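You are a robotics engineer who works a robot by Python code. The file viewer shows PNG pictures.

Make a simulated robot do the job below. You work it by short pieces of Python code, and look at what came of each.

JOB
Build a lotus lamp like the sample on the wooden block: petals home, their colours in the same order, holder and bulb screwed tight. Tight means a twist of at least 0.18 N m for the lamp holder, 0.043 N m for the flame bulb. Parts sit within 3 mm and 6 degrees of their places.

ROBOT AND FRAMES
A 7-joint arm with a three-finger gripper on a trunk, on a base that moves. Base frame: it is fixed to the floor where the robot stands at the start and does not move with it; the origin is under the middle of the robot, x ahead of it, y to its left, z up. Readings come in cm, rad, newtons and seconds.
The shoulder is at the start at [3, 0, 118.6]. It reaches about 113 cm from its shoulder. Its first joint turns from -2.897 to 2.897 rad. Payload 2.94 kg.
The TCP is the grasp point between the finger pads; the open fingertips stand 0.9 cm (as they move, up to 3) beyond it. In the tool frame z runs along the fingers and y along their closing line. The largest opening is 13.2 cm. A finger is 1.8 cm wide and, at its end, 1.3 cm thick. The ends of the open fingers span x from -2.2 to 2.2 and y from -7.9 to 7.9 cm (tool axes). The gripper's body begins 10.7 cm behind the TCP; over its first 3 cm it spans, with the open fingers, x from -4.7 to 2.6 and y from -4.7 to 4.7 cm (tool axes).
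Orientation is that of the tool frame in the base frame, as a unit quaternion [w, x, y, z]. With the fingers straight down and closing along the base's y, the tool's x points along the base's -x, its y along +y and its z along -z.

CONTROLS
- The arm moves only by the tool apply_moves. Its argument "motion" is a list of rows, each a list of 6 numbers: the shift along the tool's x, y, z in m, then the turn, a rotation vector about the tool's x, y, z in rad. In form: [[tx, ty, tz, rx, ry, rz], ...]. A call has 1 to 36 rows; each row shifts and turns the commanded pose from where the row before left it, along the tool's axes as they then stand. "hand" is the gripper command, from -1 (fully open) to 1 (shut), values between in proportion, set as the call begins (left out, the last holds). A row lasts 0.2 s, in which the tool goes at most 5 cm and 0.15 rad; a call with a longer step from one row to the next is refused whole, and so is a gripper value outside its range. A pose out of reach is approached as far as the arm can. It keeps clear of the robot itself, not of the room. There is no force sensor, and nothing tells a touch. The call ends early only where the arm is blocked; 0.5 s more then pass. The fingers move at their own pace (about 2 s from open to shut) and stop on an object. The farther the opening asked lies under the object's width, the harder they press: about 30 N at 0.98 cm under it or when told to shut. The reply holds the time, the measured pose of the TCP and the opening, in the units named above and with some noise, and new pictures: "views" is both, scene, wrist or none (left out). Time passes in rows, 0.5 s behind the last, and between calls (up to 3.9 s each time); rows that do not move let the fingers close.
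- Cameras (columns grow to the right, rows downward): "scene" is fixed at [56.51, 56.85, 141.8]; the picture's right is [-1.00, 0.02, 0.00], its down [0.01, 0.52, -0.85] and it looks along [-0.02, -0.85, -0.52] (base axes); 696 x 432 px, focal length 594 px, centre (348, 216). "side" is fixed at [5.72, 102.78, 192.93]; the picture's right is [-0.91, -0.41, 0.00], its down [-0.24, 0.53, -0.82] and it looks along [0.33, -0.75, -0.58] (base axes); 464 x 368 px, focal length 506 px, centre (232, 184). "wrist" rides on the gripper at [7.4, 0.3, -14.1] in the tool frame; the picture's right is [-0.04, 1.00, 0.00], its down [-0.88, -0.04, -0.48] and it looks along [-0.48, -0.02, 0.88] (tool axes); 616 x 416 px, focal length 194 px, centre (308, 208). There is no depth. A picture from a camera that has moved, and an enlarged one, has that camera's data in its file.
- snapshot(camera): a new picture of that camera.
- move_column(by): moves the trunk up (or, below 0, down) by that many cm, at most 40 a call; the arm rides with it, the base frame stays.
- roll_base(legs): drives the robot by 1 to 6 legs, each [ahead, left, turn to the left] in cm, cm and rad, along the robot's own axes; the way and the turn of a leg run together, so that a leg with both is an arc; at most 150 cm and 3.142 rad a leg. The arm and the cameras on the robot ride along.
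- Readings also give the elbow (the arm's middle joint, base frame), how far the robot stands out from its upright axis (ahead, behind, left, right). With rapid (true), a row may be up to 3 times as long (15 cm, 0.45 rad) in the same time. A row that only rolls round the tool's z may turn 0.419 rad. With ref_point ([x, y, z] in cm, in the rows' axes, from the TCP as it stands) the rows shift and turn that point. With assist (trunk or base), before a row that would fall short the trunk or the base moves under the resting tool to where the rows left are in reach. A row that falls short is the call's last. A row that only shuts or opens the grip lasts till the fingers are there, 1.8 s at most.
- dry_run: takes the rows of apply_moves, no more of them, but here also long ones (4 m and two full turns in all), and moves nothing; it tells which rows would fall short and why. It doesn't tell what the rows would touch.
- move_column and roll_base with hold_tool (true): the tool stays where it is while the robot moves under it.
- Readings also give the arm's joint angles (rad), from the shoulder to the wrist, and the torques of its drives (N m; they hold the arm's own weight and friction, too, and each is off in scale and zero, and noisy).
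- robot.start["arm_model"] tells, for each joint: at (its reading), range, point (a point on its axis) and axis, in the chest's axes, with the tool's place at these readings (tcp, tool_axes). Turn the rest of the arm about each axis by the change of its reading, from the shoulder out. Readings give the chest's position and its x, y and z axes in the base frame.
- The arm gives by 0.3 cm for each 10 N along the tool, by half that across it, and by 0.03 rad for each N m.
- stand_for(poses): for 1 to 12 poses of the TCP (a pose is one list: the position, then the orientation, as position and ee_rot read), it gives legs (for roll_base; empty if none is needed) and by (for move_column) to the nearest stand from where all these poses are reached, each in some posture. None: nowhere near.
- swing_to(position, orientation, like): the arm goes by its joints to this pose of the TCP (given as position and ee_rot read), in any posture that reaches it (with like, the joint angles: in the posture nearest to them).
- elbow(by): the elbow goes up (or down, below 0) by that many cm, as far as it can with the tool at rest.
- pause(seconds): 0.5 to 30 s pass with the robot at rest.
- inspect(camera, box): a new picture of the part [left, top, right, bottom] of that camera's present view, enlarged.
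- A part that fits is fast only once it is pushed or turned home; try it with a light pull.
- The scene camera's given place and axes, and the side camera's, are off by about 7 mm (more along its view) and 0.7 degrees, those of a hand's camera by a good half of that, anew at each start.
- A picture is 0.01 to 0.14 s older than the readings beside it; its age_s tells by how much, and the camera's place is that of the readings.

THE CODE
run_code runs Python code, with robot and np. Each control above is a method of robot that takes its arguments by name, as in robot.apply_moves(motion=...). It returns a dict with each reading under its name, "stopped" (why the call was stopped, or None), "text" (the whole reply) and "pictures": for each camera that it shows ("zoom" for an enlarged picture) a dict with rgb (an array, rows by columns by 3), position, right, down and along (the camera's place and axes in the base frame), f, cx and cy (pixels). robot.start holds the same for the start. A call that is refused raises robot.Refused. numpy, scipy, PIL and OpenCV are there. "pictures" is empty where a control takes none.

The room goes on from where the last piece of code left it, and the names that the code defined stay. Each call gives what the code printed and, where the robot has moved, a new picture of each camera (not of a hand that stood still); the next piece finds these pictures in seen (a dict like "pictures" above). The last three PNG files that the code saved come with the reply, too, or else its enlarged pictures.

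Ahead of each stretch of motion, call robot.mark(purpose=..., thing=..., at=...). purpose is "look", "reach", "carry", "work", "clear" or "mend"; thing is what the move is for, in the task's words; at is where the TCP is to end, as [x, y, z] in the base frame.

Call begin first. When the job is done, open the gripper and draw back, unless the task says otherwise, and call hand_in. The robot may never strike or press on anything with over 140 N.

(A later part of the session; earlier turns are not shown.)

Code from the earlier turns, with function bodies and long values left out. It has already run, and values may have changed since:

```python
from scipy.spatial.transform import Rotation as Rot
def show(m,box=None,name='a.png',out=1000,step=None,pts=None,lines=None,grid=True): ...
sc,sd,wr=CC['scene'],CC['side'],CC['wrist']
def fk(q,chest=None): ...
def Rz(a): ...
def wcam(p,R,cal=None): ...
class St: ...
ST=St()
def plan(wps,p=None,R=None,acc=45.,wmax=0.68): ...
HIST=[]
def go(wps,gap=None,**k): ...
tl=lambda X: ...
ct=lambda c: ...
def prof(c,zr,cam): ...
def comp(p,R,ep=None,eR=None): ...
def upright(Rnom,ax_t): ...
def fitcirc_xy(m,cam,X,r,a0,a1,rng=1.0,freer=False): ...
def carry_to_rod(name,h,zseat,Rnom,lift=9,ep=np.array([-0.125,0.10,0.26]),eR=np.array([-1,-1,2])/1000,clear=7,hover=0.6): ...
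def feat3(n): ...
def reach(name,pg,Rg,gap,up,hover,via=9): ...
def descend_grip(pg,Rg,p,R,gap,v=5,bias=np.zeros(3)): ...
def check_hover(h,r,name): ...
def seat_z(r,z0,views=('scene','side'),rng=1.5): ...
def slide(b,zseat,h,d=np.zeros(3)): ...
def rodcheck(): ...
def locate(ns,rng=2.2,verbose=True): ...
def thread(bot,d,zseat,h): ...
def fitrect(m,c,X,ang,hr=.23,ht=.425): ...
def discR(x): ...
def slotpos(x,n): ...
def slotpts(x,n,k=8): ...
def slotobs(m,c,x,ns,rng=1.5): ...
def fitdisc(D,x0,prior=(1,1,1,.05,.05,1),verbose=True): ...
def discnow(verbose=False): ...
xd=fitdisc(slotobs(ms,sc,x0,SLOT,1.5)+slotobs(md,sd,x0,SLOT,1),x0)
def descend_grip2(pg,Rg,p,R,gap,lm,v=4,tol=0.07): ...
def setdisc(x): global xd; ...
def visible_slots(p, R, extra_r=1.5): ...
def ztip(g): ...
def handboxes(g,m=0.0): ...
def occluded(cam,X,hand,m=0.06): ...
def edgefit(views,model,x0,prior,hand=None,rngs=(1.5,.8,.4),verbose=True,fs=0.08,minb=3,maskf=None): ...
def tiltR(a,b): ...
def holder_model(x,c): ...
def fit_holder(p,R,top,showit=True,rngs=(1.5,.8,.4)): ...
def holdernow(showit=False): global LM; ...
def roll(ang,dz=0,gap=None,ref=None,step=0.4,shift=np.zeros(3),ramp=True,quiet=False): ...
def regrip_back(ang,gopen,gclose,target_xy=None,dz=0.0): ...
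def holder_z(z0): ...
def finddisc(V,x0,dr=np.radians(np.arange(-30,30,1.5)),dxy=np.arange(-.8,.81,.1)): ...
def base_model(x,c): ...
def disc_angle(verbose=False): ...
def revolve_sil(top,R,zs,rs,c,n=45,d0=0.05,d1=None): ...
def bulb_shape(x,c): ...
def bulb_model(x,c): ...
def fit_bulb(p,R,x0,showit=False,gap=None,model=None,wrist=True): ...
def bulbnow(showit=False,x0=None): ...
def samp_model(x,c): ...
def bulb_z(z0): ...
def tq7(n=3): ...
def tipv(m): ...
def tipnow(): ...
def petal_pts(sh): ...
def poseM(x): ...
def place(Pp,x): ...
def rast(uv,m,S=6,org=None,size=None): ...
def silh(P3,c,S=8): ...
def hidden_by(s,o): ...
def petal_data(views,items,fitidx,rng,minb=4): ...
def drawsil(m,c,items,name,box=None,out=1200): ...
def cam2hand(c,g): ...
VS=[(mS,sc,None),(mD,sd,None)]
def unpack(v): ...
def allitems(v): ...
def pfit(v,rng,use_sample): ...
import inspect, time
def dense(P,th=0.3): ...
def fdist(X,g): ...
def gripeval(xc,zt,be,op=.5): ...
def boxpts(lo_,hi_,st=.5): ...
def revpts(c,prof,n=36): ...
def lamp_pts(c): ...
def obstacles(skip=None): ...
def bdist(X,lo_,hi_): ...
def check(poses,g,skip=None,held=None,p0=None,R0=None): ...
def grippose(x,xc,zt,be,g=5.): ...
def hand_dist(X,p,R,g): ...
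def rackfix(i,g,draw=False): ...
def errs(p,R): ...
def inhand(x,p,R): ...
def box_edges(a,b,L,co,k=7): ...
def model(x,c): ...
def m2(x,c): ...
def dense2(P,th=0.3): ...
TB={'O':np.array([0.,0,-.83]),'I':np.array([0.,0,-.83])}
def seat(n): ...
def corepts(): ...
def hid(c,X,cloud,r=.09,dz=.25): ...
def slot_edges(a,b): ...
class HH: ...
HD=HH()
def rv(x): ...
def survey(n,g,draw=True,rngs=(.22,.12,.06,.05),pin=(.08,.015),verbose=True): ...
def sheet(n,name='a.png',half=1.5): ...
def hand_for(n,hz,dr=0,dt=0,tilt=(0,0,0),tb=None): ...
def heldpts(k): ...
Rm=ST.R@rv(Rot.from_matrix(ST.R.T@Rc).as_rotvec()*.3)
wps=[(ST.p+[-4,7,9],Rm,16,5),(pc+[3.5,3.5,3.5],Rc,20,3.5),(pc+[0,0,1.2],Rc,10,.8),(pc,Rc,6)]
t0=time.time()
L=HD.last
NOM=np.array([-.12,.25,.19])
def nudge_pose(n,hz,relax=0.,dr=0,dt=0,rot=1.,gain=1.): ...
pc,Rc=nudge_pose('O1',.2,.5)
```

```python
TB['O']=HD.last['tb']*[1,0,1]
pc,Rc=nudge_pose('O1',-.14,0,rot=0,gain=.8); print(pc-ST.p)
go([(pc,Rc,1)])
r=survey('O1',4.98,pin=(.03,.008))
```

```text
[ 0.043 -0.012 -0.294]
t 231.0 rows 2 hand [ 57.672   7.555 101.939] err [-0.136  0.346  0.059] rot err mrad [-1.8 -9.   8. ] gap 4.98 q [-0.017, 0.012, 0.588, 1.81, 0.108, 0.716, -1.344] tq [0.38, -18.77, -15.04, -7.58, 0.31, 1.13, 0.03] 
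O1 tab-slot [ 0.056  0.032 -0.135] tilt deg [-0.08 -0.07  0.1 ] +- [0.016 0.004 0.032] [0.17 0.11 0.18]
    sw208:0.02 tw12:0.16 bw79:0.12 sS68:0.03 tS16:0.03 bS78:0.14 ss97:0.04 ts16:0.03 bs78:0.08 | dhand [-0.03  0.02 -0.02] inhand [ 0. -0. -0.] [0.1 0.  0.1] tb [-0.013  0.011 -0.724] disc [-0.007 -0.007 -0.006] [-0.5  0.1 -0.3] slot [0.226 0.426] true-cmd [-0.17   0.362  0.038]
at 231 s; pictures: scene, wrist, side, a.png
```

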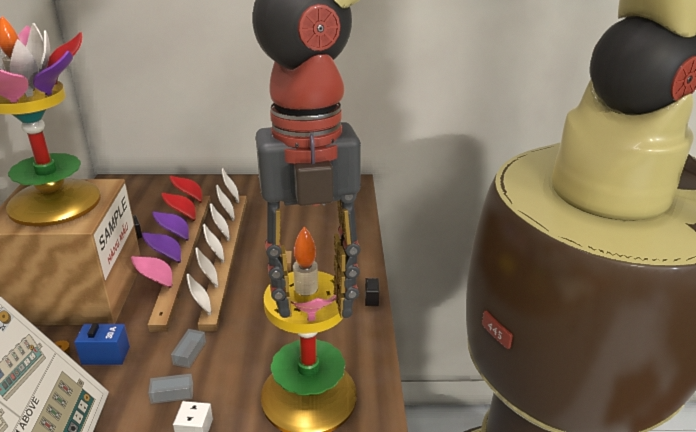

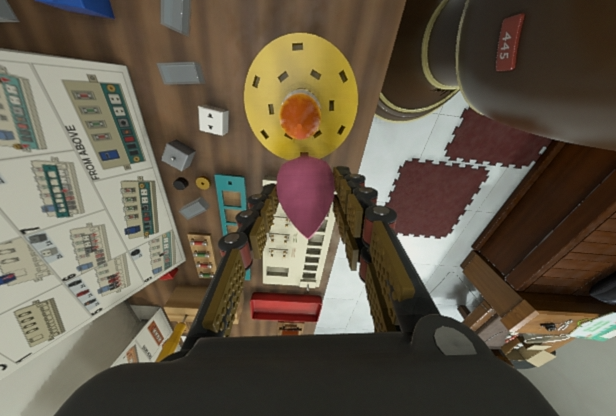

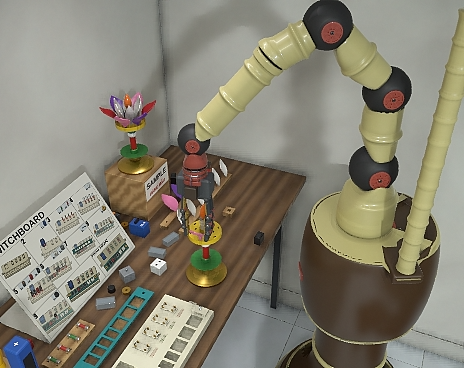

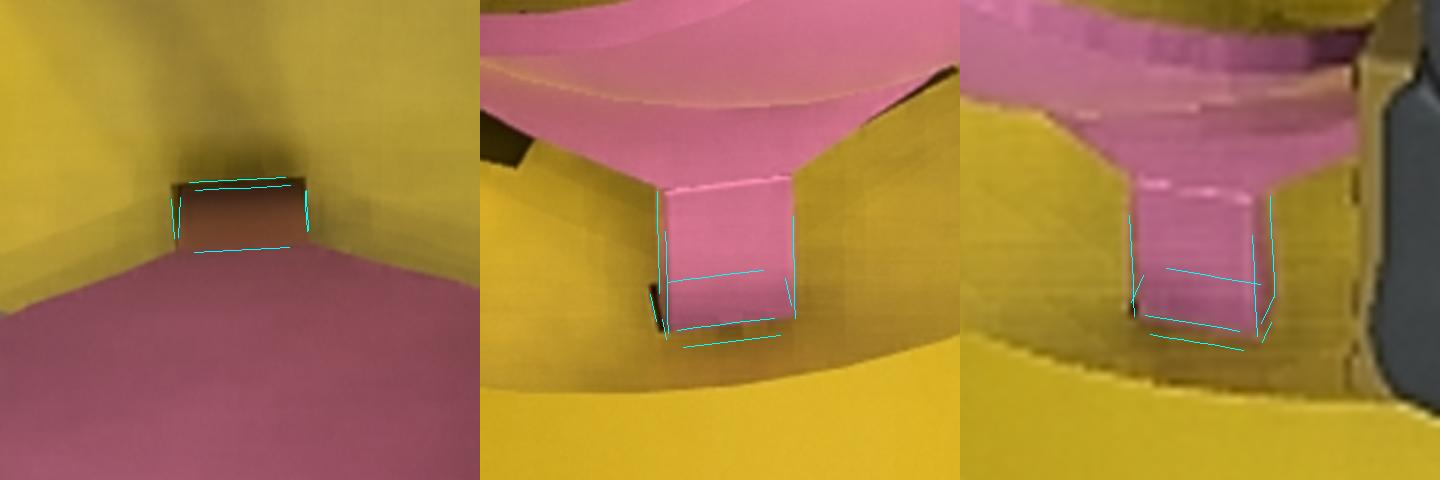

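```python
def force(ref,cur=None,pt=None):
    """force of the hand on the thing, N, from the change of the drive torques"""
    cur=HIST[-1] if cur is None else cur
    a,b,pts,axs=fk(cur['joint angles']); B=Rz(0.449); lev=(a+b@(HD.h if pt is None else pt)-pts)/100
    J=np.cross(axs,lev)@B.T; dq=np.array(cur['joint torques'])-np.array(ref['joint torques']); w=1/np.array([.4,.4,.4,.35,.12,.12,.1])
    F=np.linalg.lstsq(J*w[:,None],dq*w,rcond=None)[0]; return F,((dq-J@F)*w).round(1)
F,res=force(HIST[-2]); print(F,res,slotpos(xd,'O1')[1].T@F)
L=HD.last; u=sc.proj(slotpos(xd,'O1')[0]); show(L['M'][1],[u[0]-9,u[1]-11,u[0]+9,u[1]+7],'a.png',800)
u=wcam(L['p'],L['R']).proj(slotpos(xd,'O1')[0]); show(L['M'][0],[u[0]-9,u[1]-9,u[0]+9,u[1]+9],'b.png',800)
```

```text
[-3.256 -0.801 -0.71 ] [-0.2 -1.6  0.2  1.8 -0.  -1.   0.1] [-0.258  3.343 -0.71 ]
at 231 s; pictures: a.png, b.png
```

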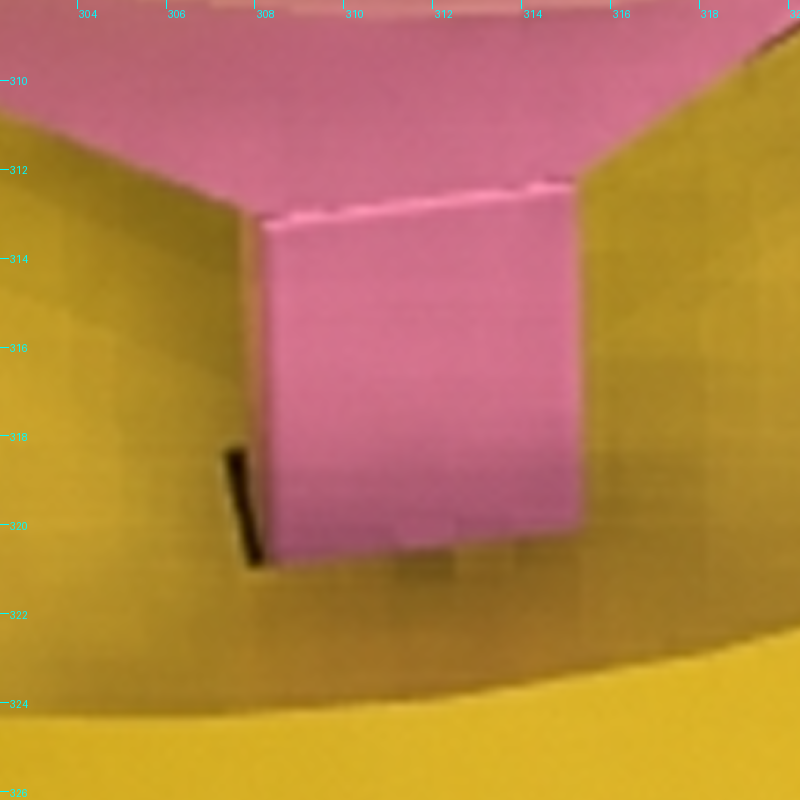

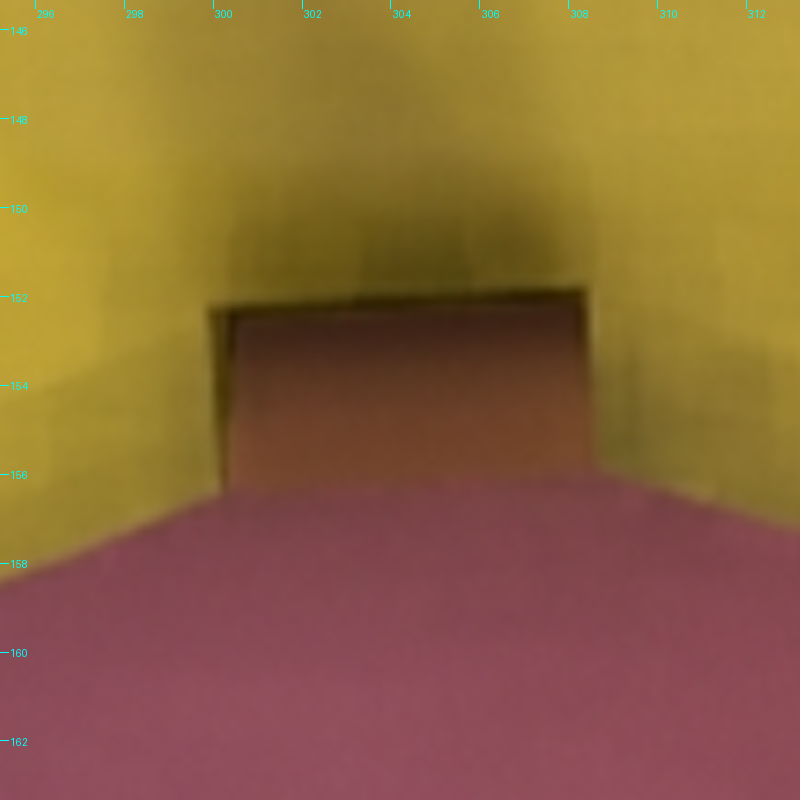

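```python
REF=HIST[-2]
robot.mark(purpose='work',thing='pink petal',at=[float(x) for x in ST.p+[0,0,-.8]])
pc,Rc=nudge_pose('O1',-.65,0,rot=0,gain=1.,dr=0.02); print(pc-ST.p)
go([(pc,Rc,1.2)])
HD.tbp=np.array([.01,.01,.005])
r=survey('O1',4.98,pin=(.03,.008)); F,res=force(REF); print(slotpos(xd,'O1')[1].T@F,res)
```

```text
[ 0.037 -0.031 -0.515]
t 231.9 rows 3 hand [ 57.66    7.445 101.696] err [-0.186  0.267  0.331] rot err mrad [  2.  -13.1   9. ] gap 4.98 q [-0.016, 0.01, 0.595, 1.815, 0.112, 0.7, -1.353] tq [-0.28, -17.32, -14.56, -6.42, -0.04, 1.72, 0.1] 
O1 tab-slot [-0.03   0.032 -0.571] tilt deg [-0.37 -0.35  0.03] +- [0.013 0.005 0.011] [0.16 0.11 0.19]
    sw194:0.02 tw6:0.27 bw78:0.13 sS60:0.04 tS7:0.02 bS75:0.13 ss89:0.04 ts7:0.05 bs81:0.08 | dhand [-0.05  0.04 -0.2 ] inhand [-0.01  0.    0.01] [-0.  -0.1  0.1] tb [-0.042  0.004 -0.724] disc [-0.011 -0.004 -0.004] [-0.3  0.5  0.8] slot [0.226 0.426] true-cmd [-0.239  0.302  0.131]
[-1.415  4.786 -1.421] [-2.7  0.2 -1.4  1.5 -1.7 -0.5  0.4]
at 232 s; pictures: scene, wrist, side, a.png
```

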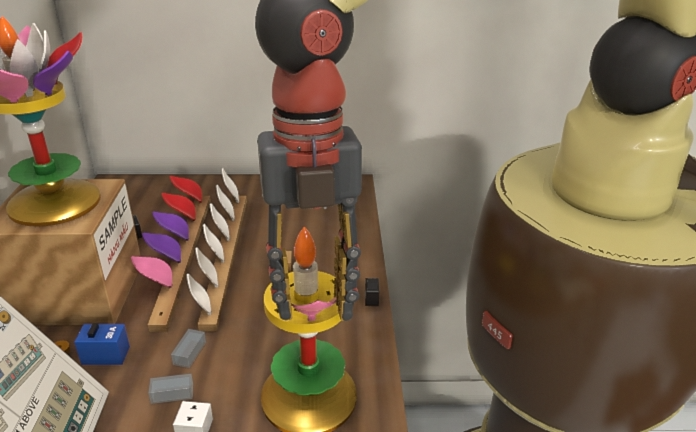

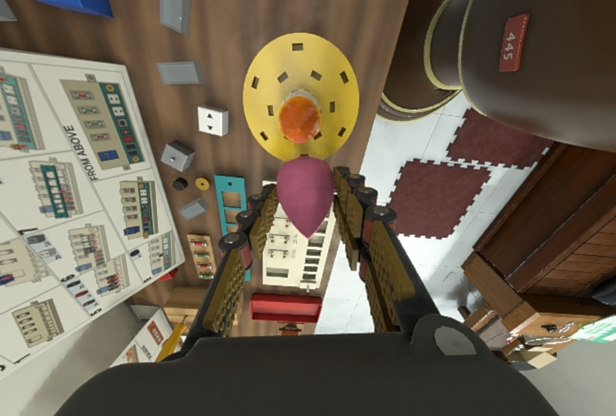

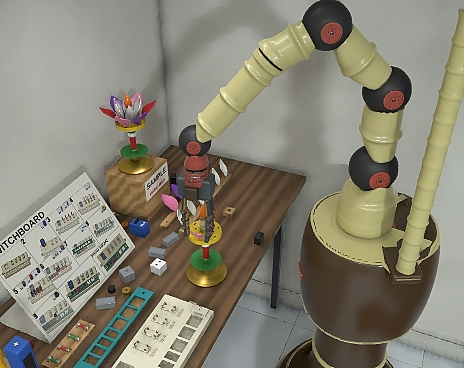

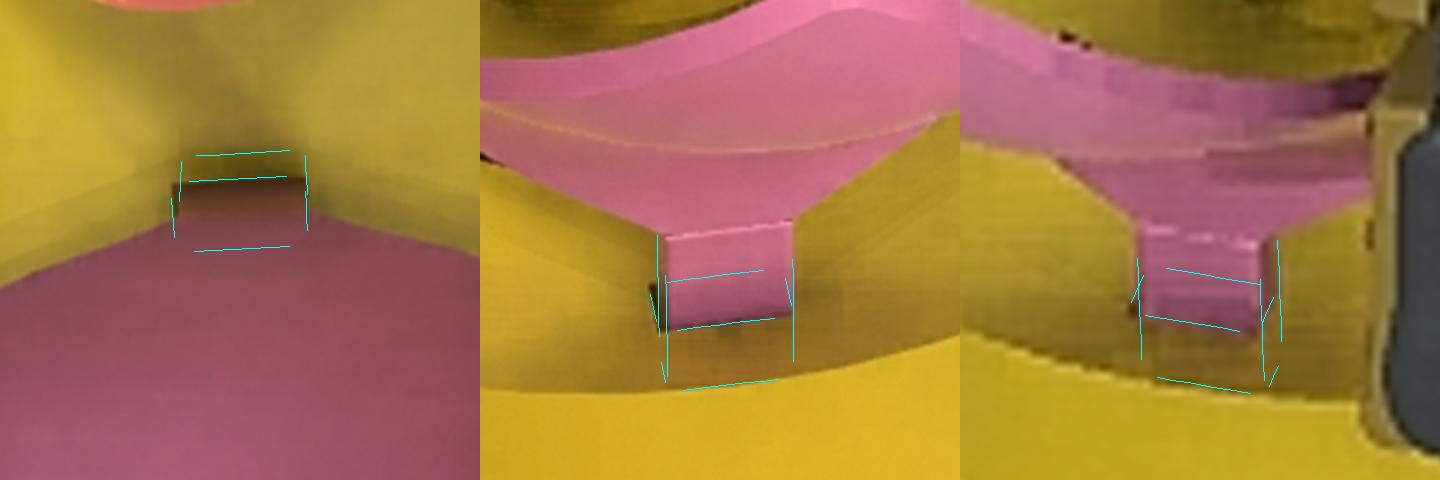

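```python
F,res=force(REF); d=-F*[.024,.024,0]+[0,0,-.36]; print(d)
go([(ST.p+d*[1,1,.3],None,1,.05),(ST.p+d,None,1)])
r=survey('O1',4.98,pin=(.03,.008)); F,res=force(REF); print(slotpos(xd,'O1')[1].T@F,res)
```

```text
[ 0.108  0.052 -0.36 ]
t 232.7 rows 3 hand [ 57.511   7.551 101.228] err [-0.443  0.321  0.224] rot err mrad [ 0.3 -6.5  9.1] gap 4.98 q [-0.014, 0.019, 0.597, 1.81, 0.113, 0.7, -1.353] tq [0.9, -18.26, -15.2, -8.38, 0.06, 1.05, -0.02] 
O1 tab-slot [-0.039  0.03  -0.887] tilt deg [-0.09 -0.39 -0.22] +- [0.014 0.008 0.012] [0.16 0.11 0.19]
    sw191:0.01 tw2:0.26 bw78:0.14 sS53:0.04 tS2:0.07 bS77:0.15 ss94:0.04 ts2:0.07 bs80:0.08 | dhand [ 0.13 -0.06 -0.05] inhand [0. 0. 0.] [ 0.1 -0.1  0.1] tb [-0.048  0.005 -0.724] disc [-0.012 -0.003 -0.006] [-0.6  0.5  2.2] slot [0.227 0.426] true-cmd [-0.312  0.257  0.172]
[-1.166  2.564 -0.854] [-0.2 -0.3  0.1  0.2 -0.1 -0.1 -0.2]
at 233 s; pictures: scene, wrist, side, a.png
```

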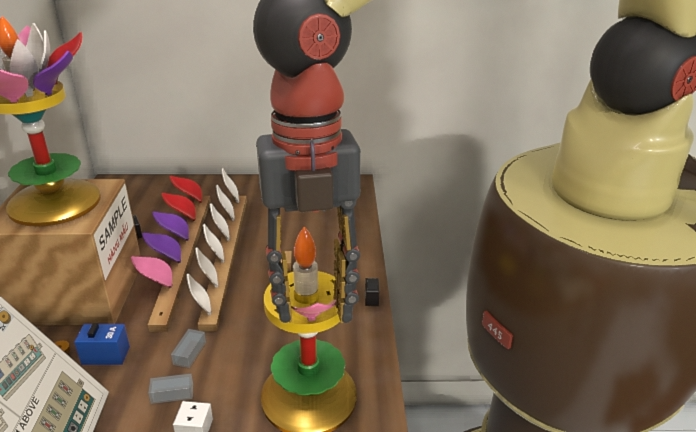

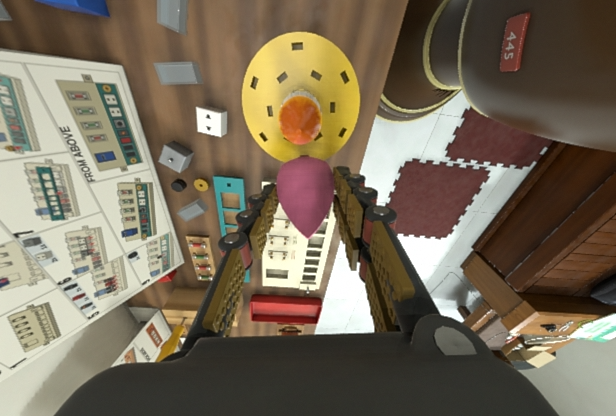

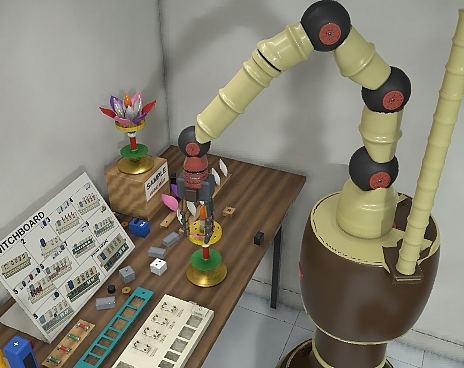

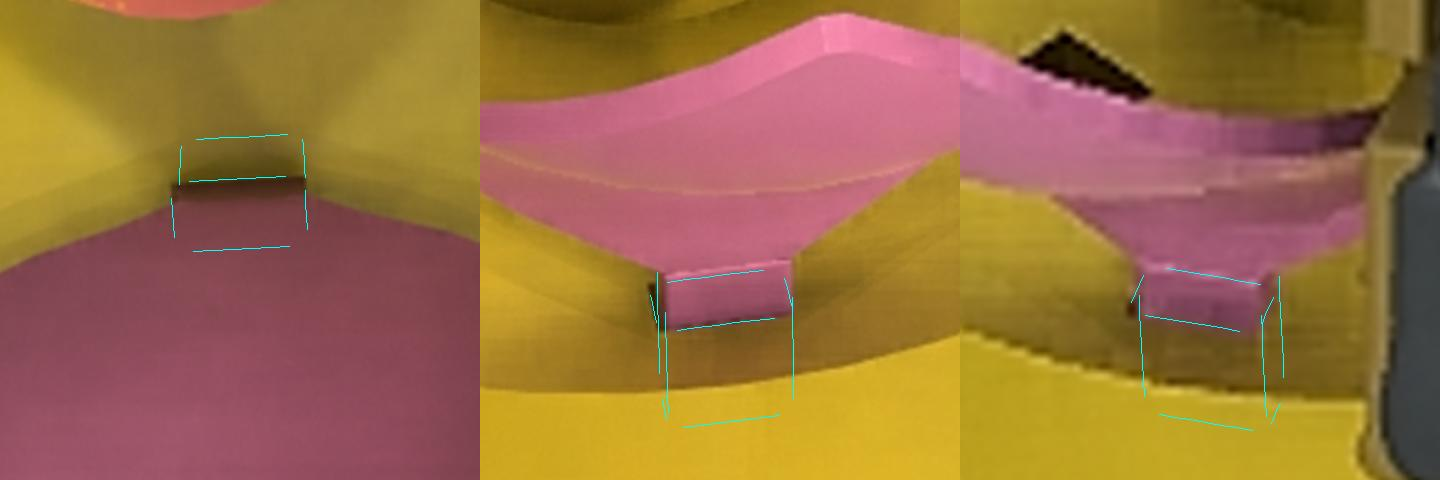

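```python
F,res=force(REF); d=-F*[.024,.024,0]+[0,0,-.28]; print(d)
go([(ST.p+d,None,1)])
r=survey('O1',4.98,pin=(.03,.008)); F,res=force(REF); print(slotpos(xd,'O1')[1].T@F,res)
```

```text
[ 0.056  0.038 -0.28 ]
t 233.3 rows 2 hand [ 57.639   7.558 101.261] err [-0.371  0.29   0.537] rot err mrad [-4.7 -3.   4.9] gap 4.98 q [-0.016, 0.03, 0.597, 1.803, 0.11, 0.707, -1.347] tq [1.17, -16.63, -13.35, -8.21, -0.38, -0.08, 0.0] 
O1 tab-slot [-0.038  0.007 -1.009] tilt deg [ 0.01  0.   -0.32] +- [0.014 0.019 0.012] [0.2  0.11 0.19]
    sw200:0.01 bw79:0.12 sS49:0.04 bS76:0.14 ss97:0.03 bs75:0.07 | dhand [ 0.04 -0.02 -0.22] inhand [ 0.02 -0.01 -0.  ] [ 0.2  0.2 -0.1] tb [-0.045 -0.    -0.724] disc [-0.012 -0.001 -0.005] [-1.1  0.7  2.4] slot [0.226 0.426] true-cmd [-0.331  0.269  0.318]
[-1.817 -0.86  -7.018] [-1.5 -1.7  1.1  0.8 -0.9 -0.7  0.8]
at 233 s; pictures: scene, wrist, side, a.png
```

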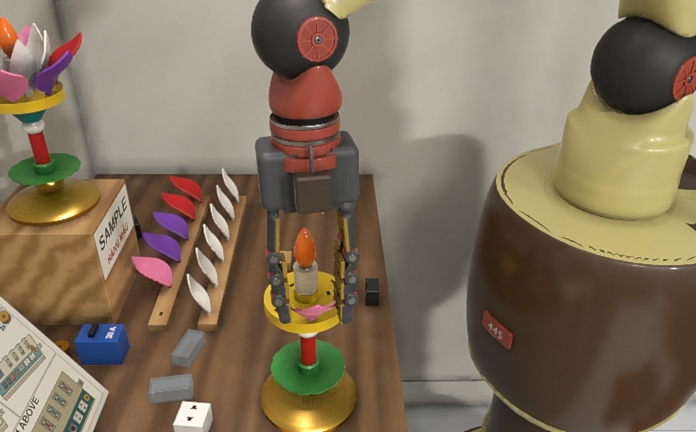

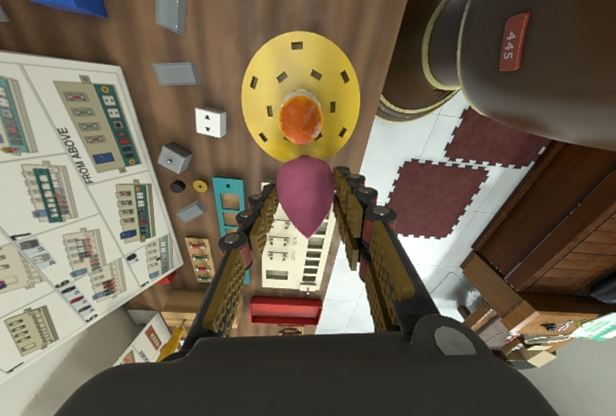

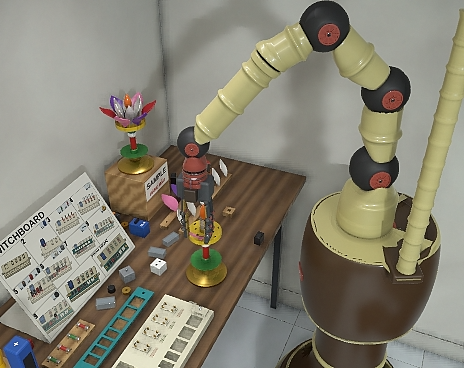

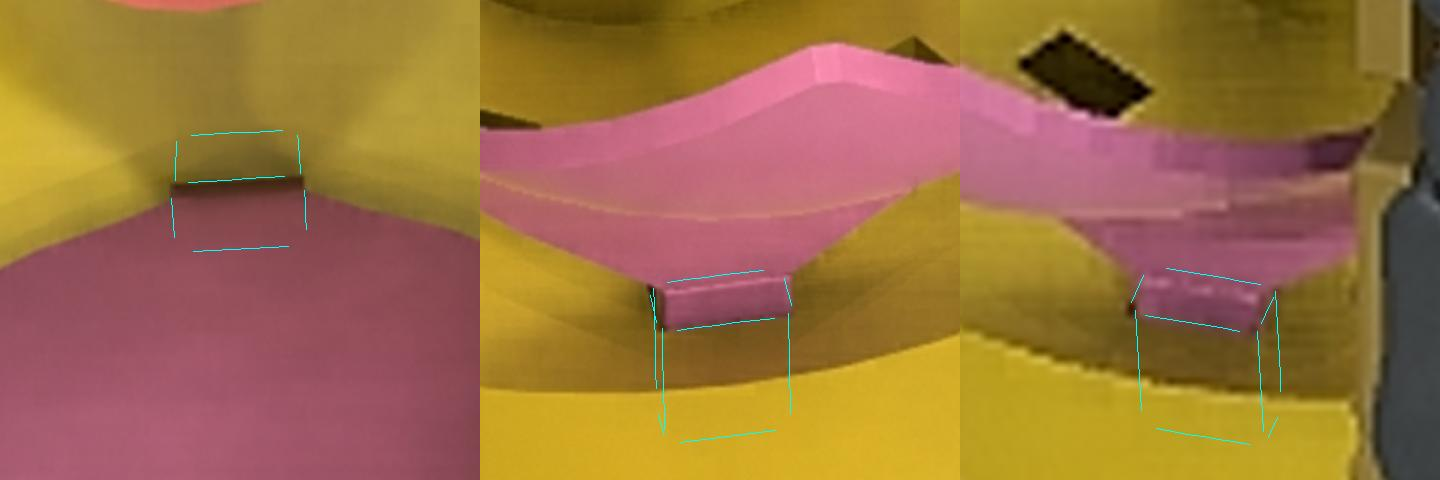

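```python
go([(ST.p+[0,.03,.33],None,1)])
r=survey('O1',4.98,pin=(.03,.008)); F,res=force(REF); print(slotpos(xd,'O1')[1].T@F,res)
```

```text
t 234.4 rows 2 hand [ 57.794   7.565 101.14 ] err [-0.216  0.268  0.086] rot err mrad [-2.6 -1.7  5.6] gap 4.98 q [-0.016, 0.03, 0.595, 1.801, 0.112, 0.709, -1.347] tq [0.08, -19.89, -17.5, -10.77, 0.07, -0.16, 0.03] 
O1 tab-slot [-0.015 -0.042 -0.98 ] tilt deg [ 0.06  0.06 -0.43] +- [0.014 0.018 0.012] [0.2  0.11 0.2 ]
    sw203:0.01 bw80:0.12 sS48:0.03 bS74:0.15 ss98:0.03 bs76:0.08 | dhand [-0.06  0.   -0.07] inhand [ 0.01  0.   -0.01] [0.  0.2 0.1] tb [-0.045 -0.    -0.724] disc [-0.012  0.001 -0.003] [-0.8  0.5  2.8] slot [0.227 0.426] true-cmd [-0.281  0.27   0.017]
[ 0.456 -0.776  0.494] [-1.6 -0.7  0.1  0.9 -1.  -0.6  1.1]
at 234 s; pictures: scene, wrist, side, a.png
```

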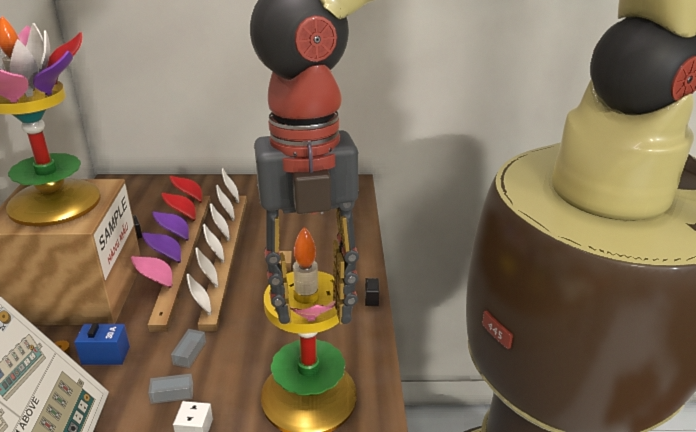

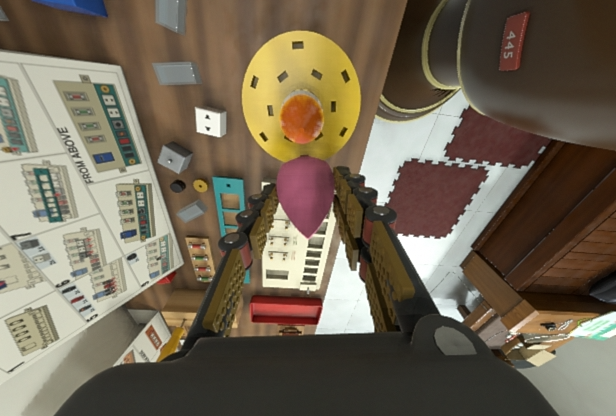

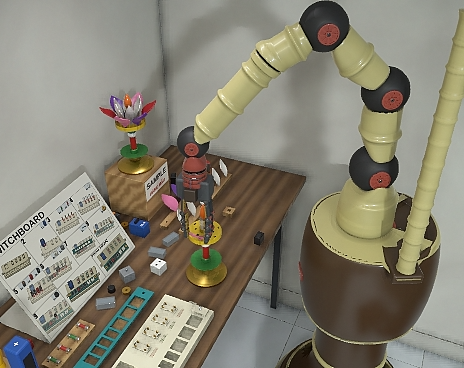

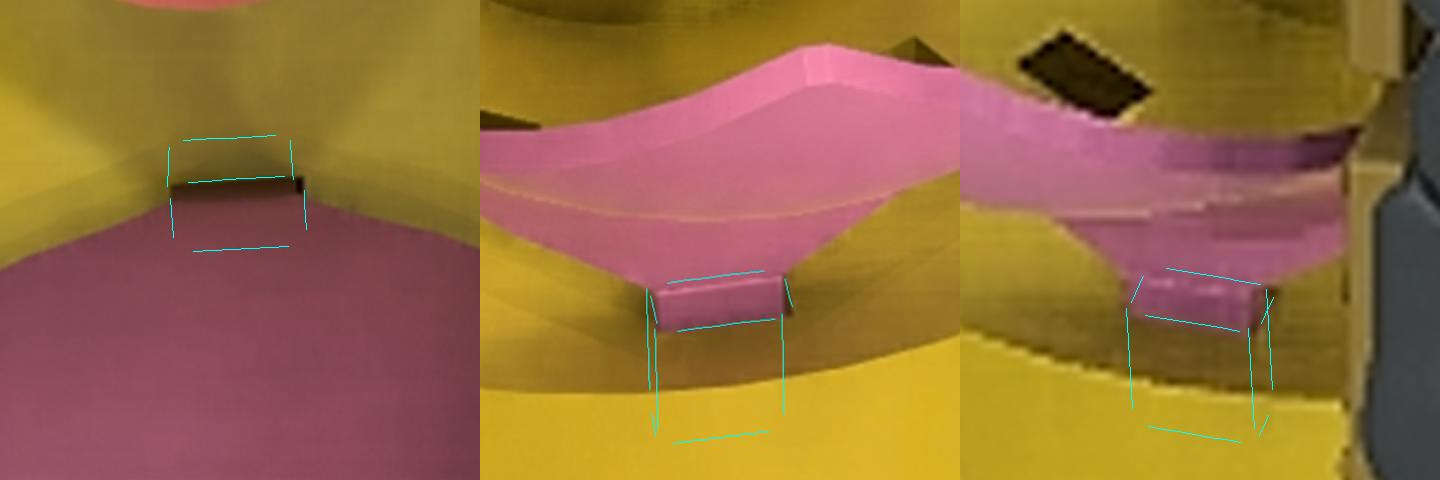

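```python
go([(ST.p+[-.02,0,.15],None,1)])
r=survey('O1',4.98,pin=(.03,.008)); F,res=force(REF); print(slotpos(xd,'O1')[1].T@F,res)
```

```text
t 234.9 rows 1 hand [ 57.669   7.628 101.391] err [-0.32   0.33   0.187] rot err mrad [-4.   0.8  4.6] gap 4.98 q [-0.016, 0.028, 0.592, 1.799, 0.112, 0.716, -1.346] tq [0.15, -20.75, -18.42, -10.97, 0.18, -0.41, -0.13] 
O1 tab-slot [ 0.019 -0.027 -0.74 ] tilt deg [ 0.35  0.1  -0.54] +- [0.014 0.007 0.012] [0.17 0.11 0.19]
    sw205:0.01 tw4:0.24 bw78:0.12 sS53:0.02 tS4:0.04 bS69:0.16 ss97:0.04 ts4:0.06 bs79:0.08 | dhand [ 0.08 -0.02 -0.09] inhand [-0.    0.01 -0.  ] [-0.2  0.   0.1] tb [-0.043  0.003 -0.724] disc [-0.01   0.001 -0.003] [-1.1  0.3  1.8] slot [0.227 0.426] true-cmd [-0.242  0.306  0.099]
[ 0.898 -1.311  1.497] [-1.1 -1.3 -0.4  2.3 -0.6 -1.  -0.4]
at 235 s; pictures: scene, wrist, side, a.png
```

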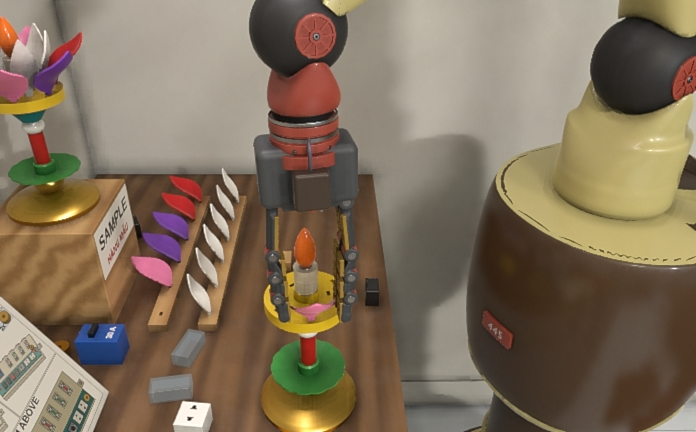

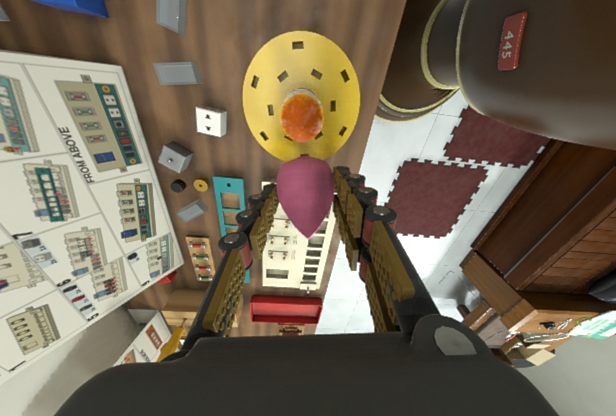

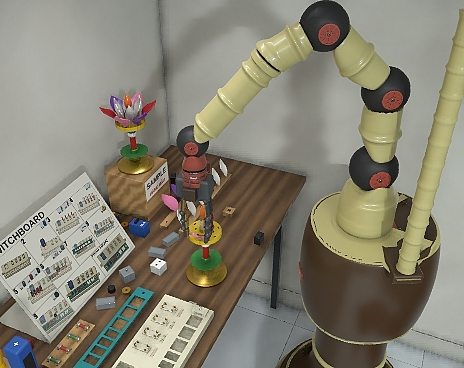

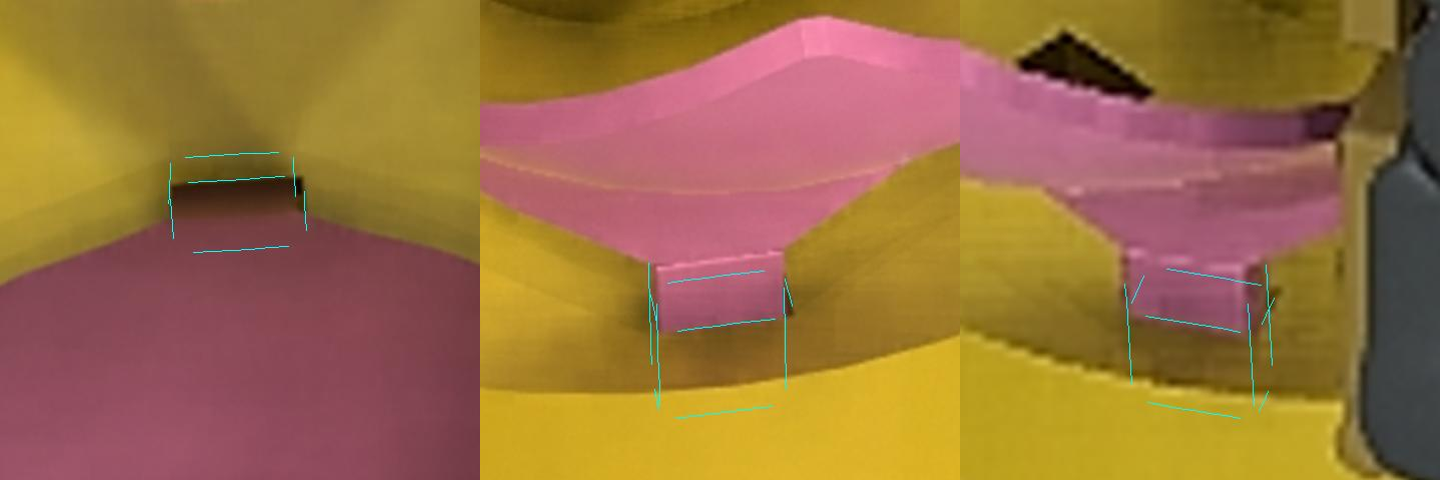

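```python
print(ST.p)
go([(ST.p+[-.02,0.01,-.82],None,1.2)])
r=survey('O1',4.98,pin=(.05,.015)); F,res=force(REF); print(slotpos(xd,'O1')[1].T@F,res)
```

```text
[ 57.99    7.298 101.204]
t 236.1 rows 4 hand [ 57.617   7.58  101.014] err [-0.353  0.272  0.63 ] rot err mrad [-3.1 -3.3  5.6] gap 4.98 q [-0.017, 0.033, 0.597, 1.799, 0.112, 0.703, -1.346] tq [1.99, -14.81, -12.54, -7.51, -0.71, -0.3, -0.04] 
O1 tab-slot [-0.028 -0.03  -1.011] tilt deg [ 0.12  2.2  -0.41] +- [0.015 0.021 0.012] [0.23 0.13 0.24]
    sw208:0.02 bw79:0.13 sS66:0.03 bS73:0.13 ss107:0.04 bs72:0.11 | dhand [ 0.1   0.14 -0.05] inhand [ 0.14  0.   -0.07] [-0.   2.1 -0.1] tb [-0.045  0.    -0.724] disc [-0.007 -0.003 -0.006] [-1.9  1.9  0.8] slot [0.227 0.426] true-cmd [-0.251  0.408  0.579]
[ -3.194  -1.911 -10.301] [-1.3 -0.7 -0.   1.  -0.8 -0.6  0.7]
at 236 s; pictures: scene, wrist, side, a.png
```

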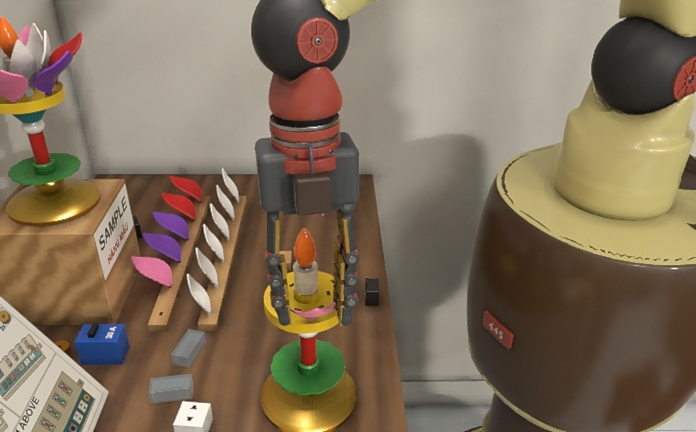

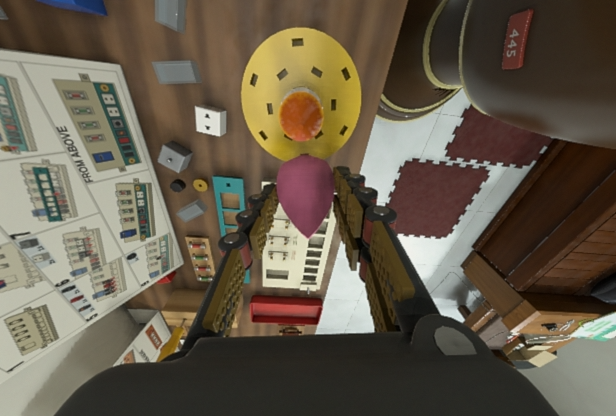

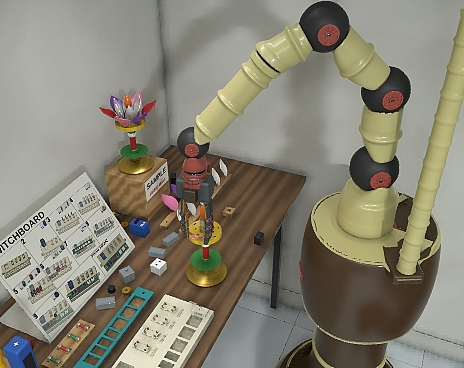

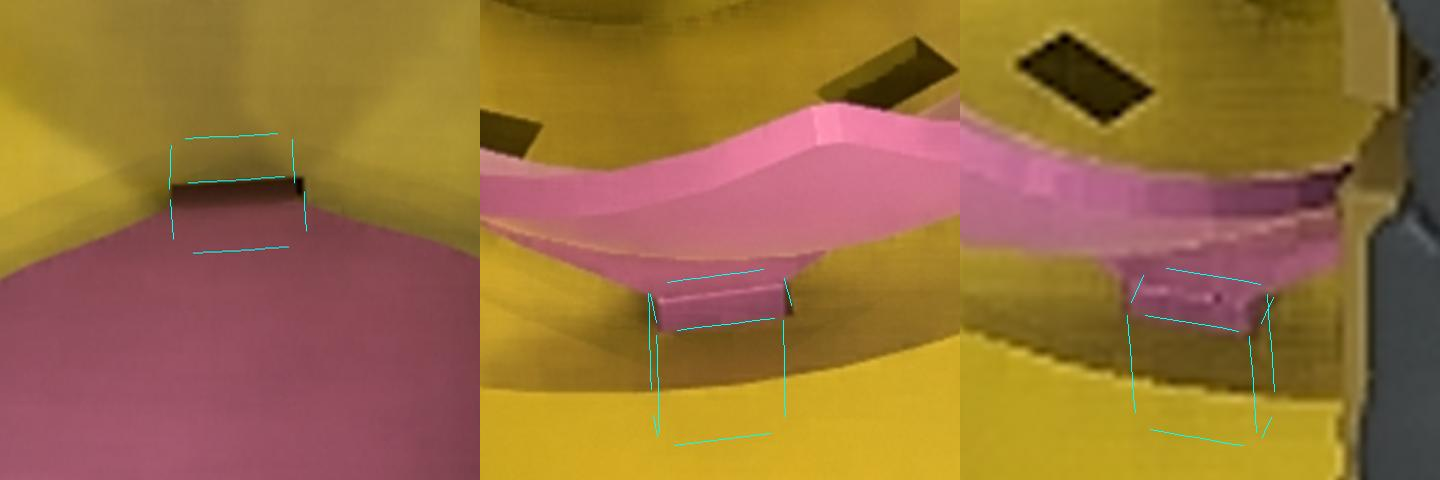

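```python
sR=slotpos(xd,'O1')[1]
Xs=np.array([96.8,-21.5,112.97])+4.4*np.array([np.cos(1.73),np.sin(1.73),0]); print('sample px per cm up',sc.proj(Xs)-sc.proj(Xs+[0,0,1]))
go([(ST.p+sR@[-.25,.04,-.26],None,1.)])
r=survey('O1',4.98,pin=(.08,.03)); F,res=force(REF); print(sR.T@F,res)
u=sc.proj(Xs); show(VS[0][0],[u[0]-9,u[1]-10,u[0]+9,u[1]+6],'b.png',800)
```

```text
sample px per cm up [2.214 7.478]
t 236.9 rows 2 hand [ 57.736   7.401 101.104] err [-0.235  0.347  0.98 ] rot err mrad [ 1.5 -2.3  6.4] gap 4.98 q [-0.009, 0.037, 0.597, 1.796, 0.12, 0.705, -1.361] tq [3.96, -12.6, -10.5, -6.1, -1.66, -0.85, -0.07] 
O1 tab-slot [-0.048 -0.049 -1.008] tilt deg [ 0.72  1.37 -0.34] +- [0.015 0.022 0.012] [0.24 0.12 0.24]
    sw202:0.02 bw77:0.14 sS64:0.02 bS78:0.14 ss109:0.04 bs77:0.08 | dhand [ 0.06  0.21 -0.15] inhand [-0.06  0.03 -0.02] [-0.5 -0.5  0.1] tb [-0.045  0.    -0.724] disc [-0.005 -0.007 -0.007] [-1.6  1.2  0.8] slot [0.227 0.426] true-cmd [-0.18   0.552  0.831]
[ -7.07   -4.122 -15.932] [-1.5 -1.3 -0.3  2.1 -0.9 -1.1  1. ]
at 237 s; pictures: scene, wrist, side, a.png, b.png
```

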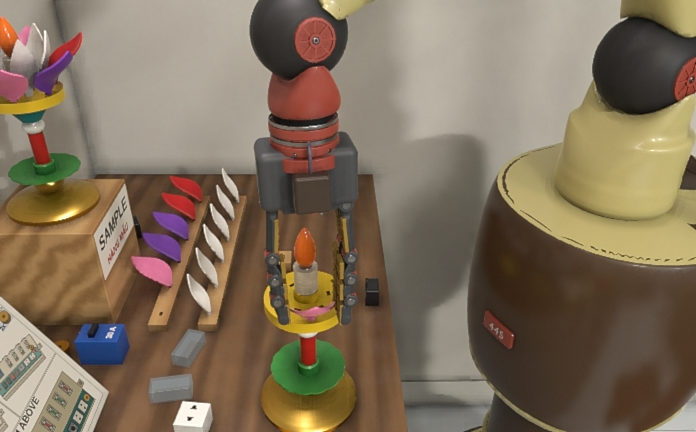

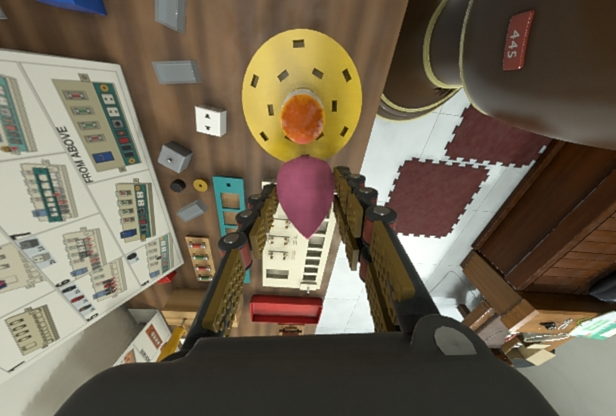

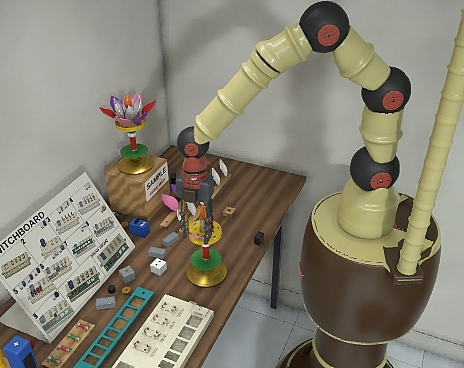

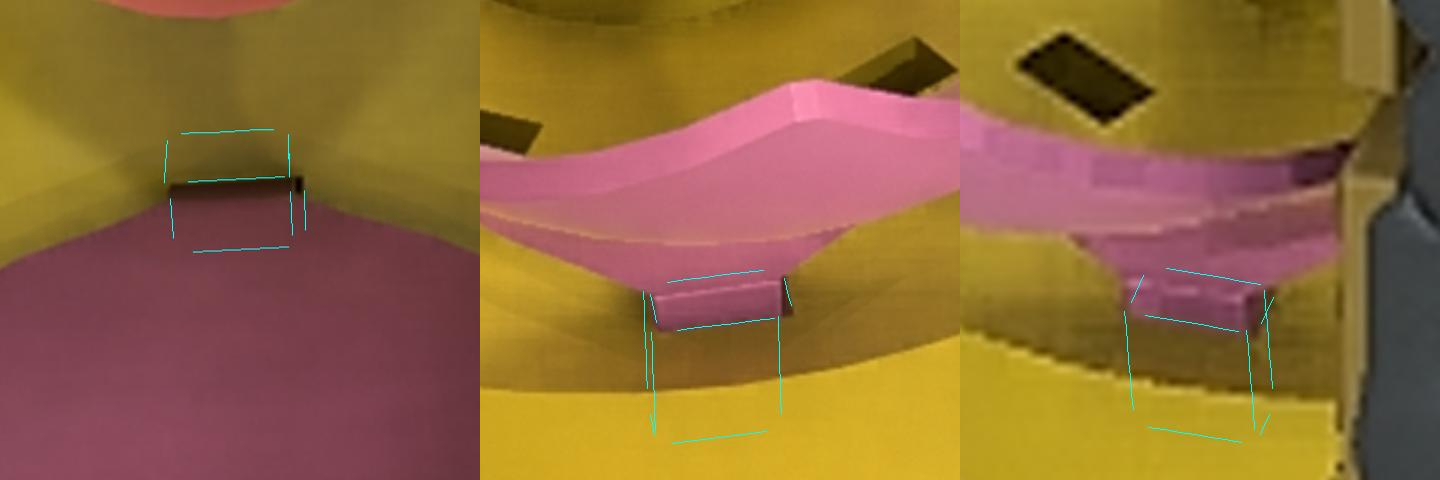

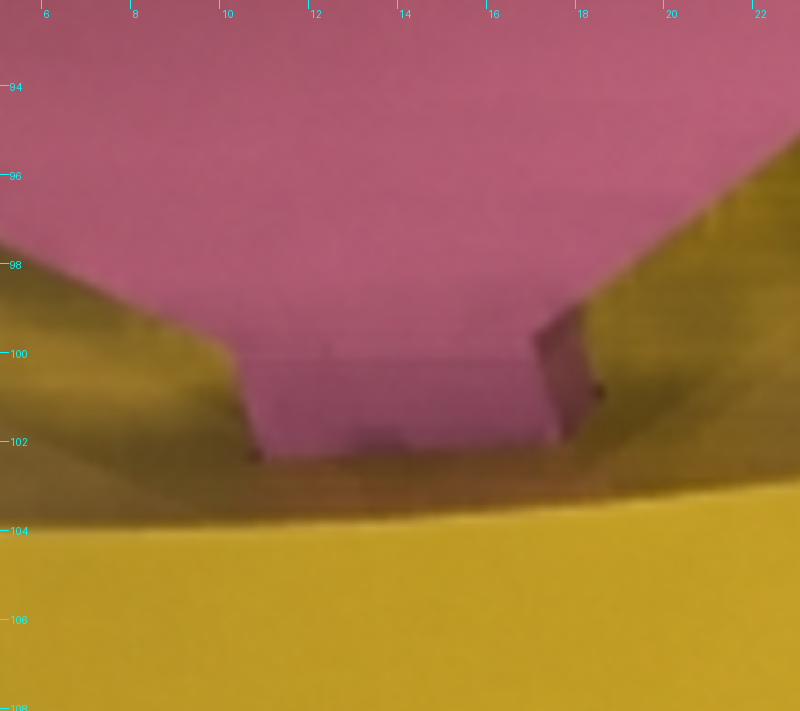

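```python
go([(np.array([57.96,7.29,101.0]),None,1.5,.05),(np.array([57.96,7.29,101.17]),None,1.)])
r=survey('O1',4.98,pin=(.08,.03)); F,res=force(REF); print(sR.T@F,res)
```

```text
t 238.1 rows 5 hand [ 57.636   7.635 101.288] err [-0.324  0.345  0.118] rot err mrad [-3.2 -8.4  7.9] gap 4.98 q [-0.017, 0.021, 0.597, 1.808, 0.11, 0.7, -1.346] tq [-0.25, -19.76, -16.07, -8.22, 0.47, 0.9, 0.04] 
O1 tab-slot [ 0.003  0.029 -0.793] tilt deg [ 0.88  0.65 -0.58] +- [0.015 0.007 0.012] [0.19 0.12 0.22]
    sw201:0.01 tw3:0.03 bw78:0.12 sS48:0.03 tS2:0.04 bS70:0.16 ss97:0.03 ts2:0.06 bs80:0.07 | dhand [ 0.08 -0.03 -0.13] inhand [-0.07  0.04  0.  ] [-0.5 -1.1  0.4] tb [-0.042  0.003 -0.724] disc [-0.009 -0.    -0.003] [-1.2  0.4  1.3] slot [0.227 0.426] true-cmd [-0.247  0.313 -0.01 ]
[0.836 2.974 0.823] [-0.7 -2.   0.1  2.5 -0.3 -1.3  0.2]
at 238 s; pictures: scene, wrist, side, a.png
```

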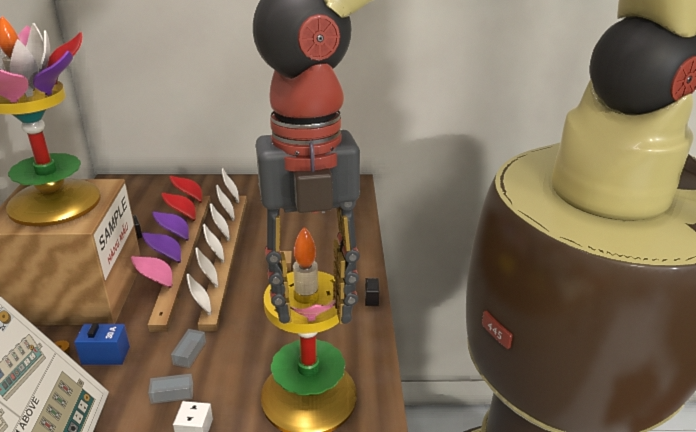

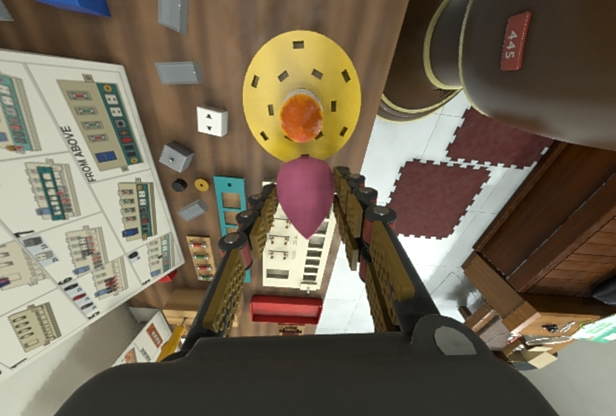

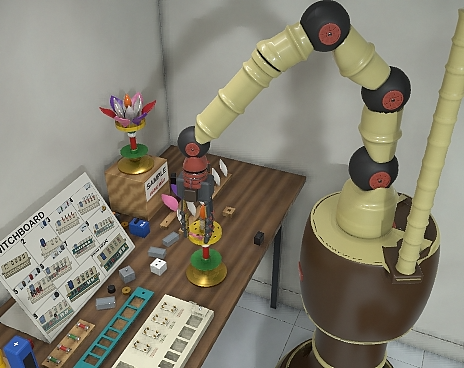

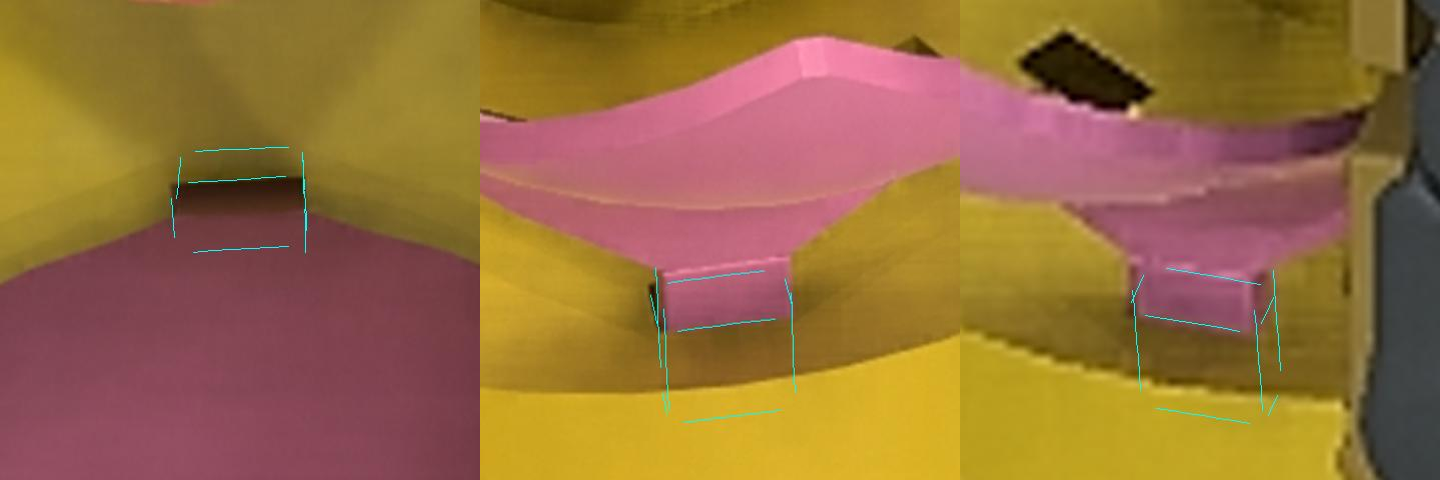

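```python
robot.mark(purpose='mend',thing='pink petal',at=[float(x) for x in ST.p+[0,0,1.2]])
pc,Rc=nudge_pose('O1',.42,0,rot=1,gain=0); pc=pc+[.04,0,0]; print(pc-ST.p)
go([(pc,Rc,2.)])
HD.tbp=np.array([.02,.01,.02])
r=survey('O1',4.98,pin=(.05,.015)); F,res=force(REF); print(sR.T@F,res)
```

```text
[-0.062 -0.086  1.238]
t 239.4 rows 4 hand [ 57.661   7.561 102.565] err [-0.237  0.357  0.157] rot err mrad [-8.3  0.2 -0.3] gap 4.98 q [-0.014, 0.003, 0.585, 1.812, 0.115, 0.721, -1.353] tq [0.55, -18.67, -17.14, -9.82, 0.13, 0.09, -0.08] 
O1 tab-slot [0.075 0.042 0.452] tilt deg [ 0.57  0.34 -0.17] +- [0.005 0.004 0.007] [0.16 0.1  0.2 ]
    sw211:0.02 tw27:0.08 bw81:0.14 sS86:0.03 tS31:0.09 bS78:0.13 ss118:0.04 ts31:0.04 bs77:0.07 | dhand [-0.01  0.05 -0.1 ] inhand [-0.    0.    0.01] [-0.2  0.  -0.2] tb [-0.041  0.006 -0.739] disc [-0.007  0.001  0.001] [0.6 0.1 0.9] slot [0.226 0.426] true-cmd [-0.248  0.409  0.053]
[ 0.133 -0.135 -0.802] [-0.6  0.4 -1.4  1.3 -0.3 -0.3 -0.2]
at 239 s; pictures: scene, wrist, side, a.png
```

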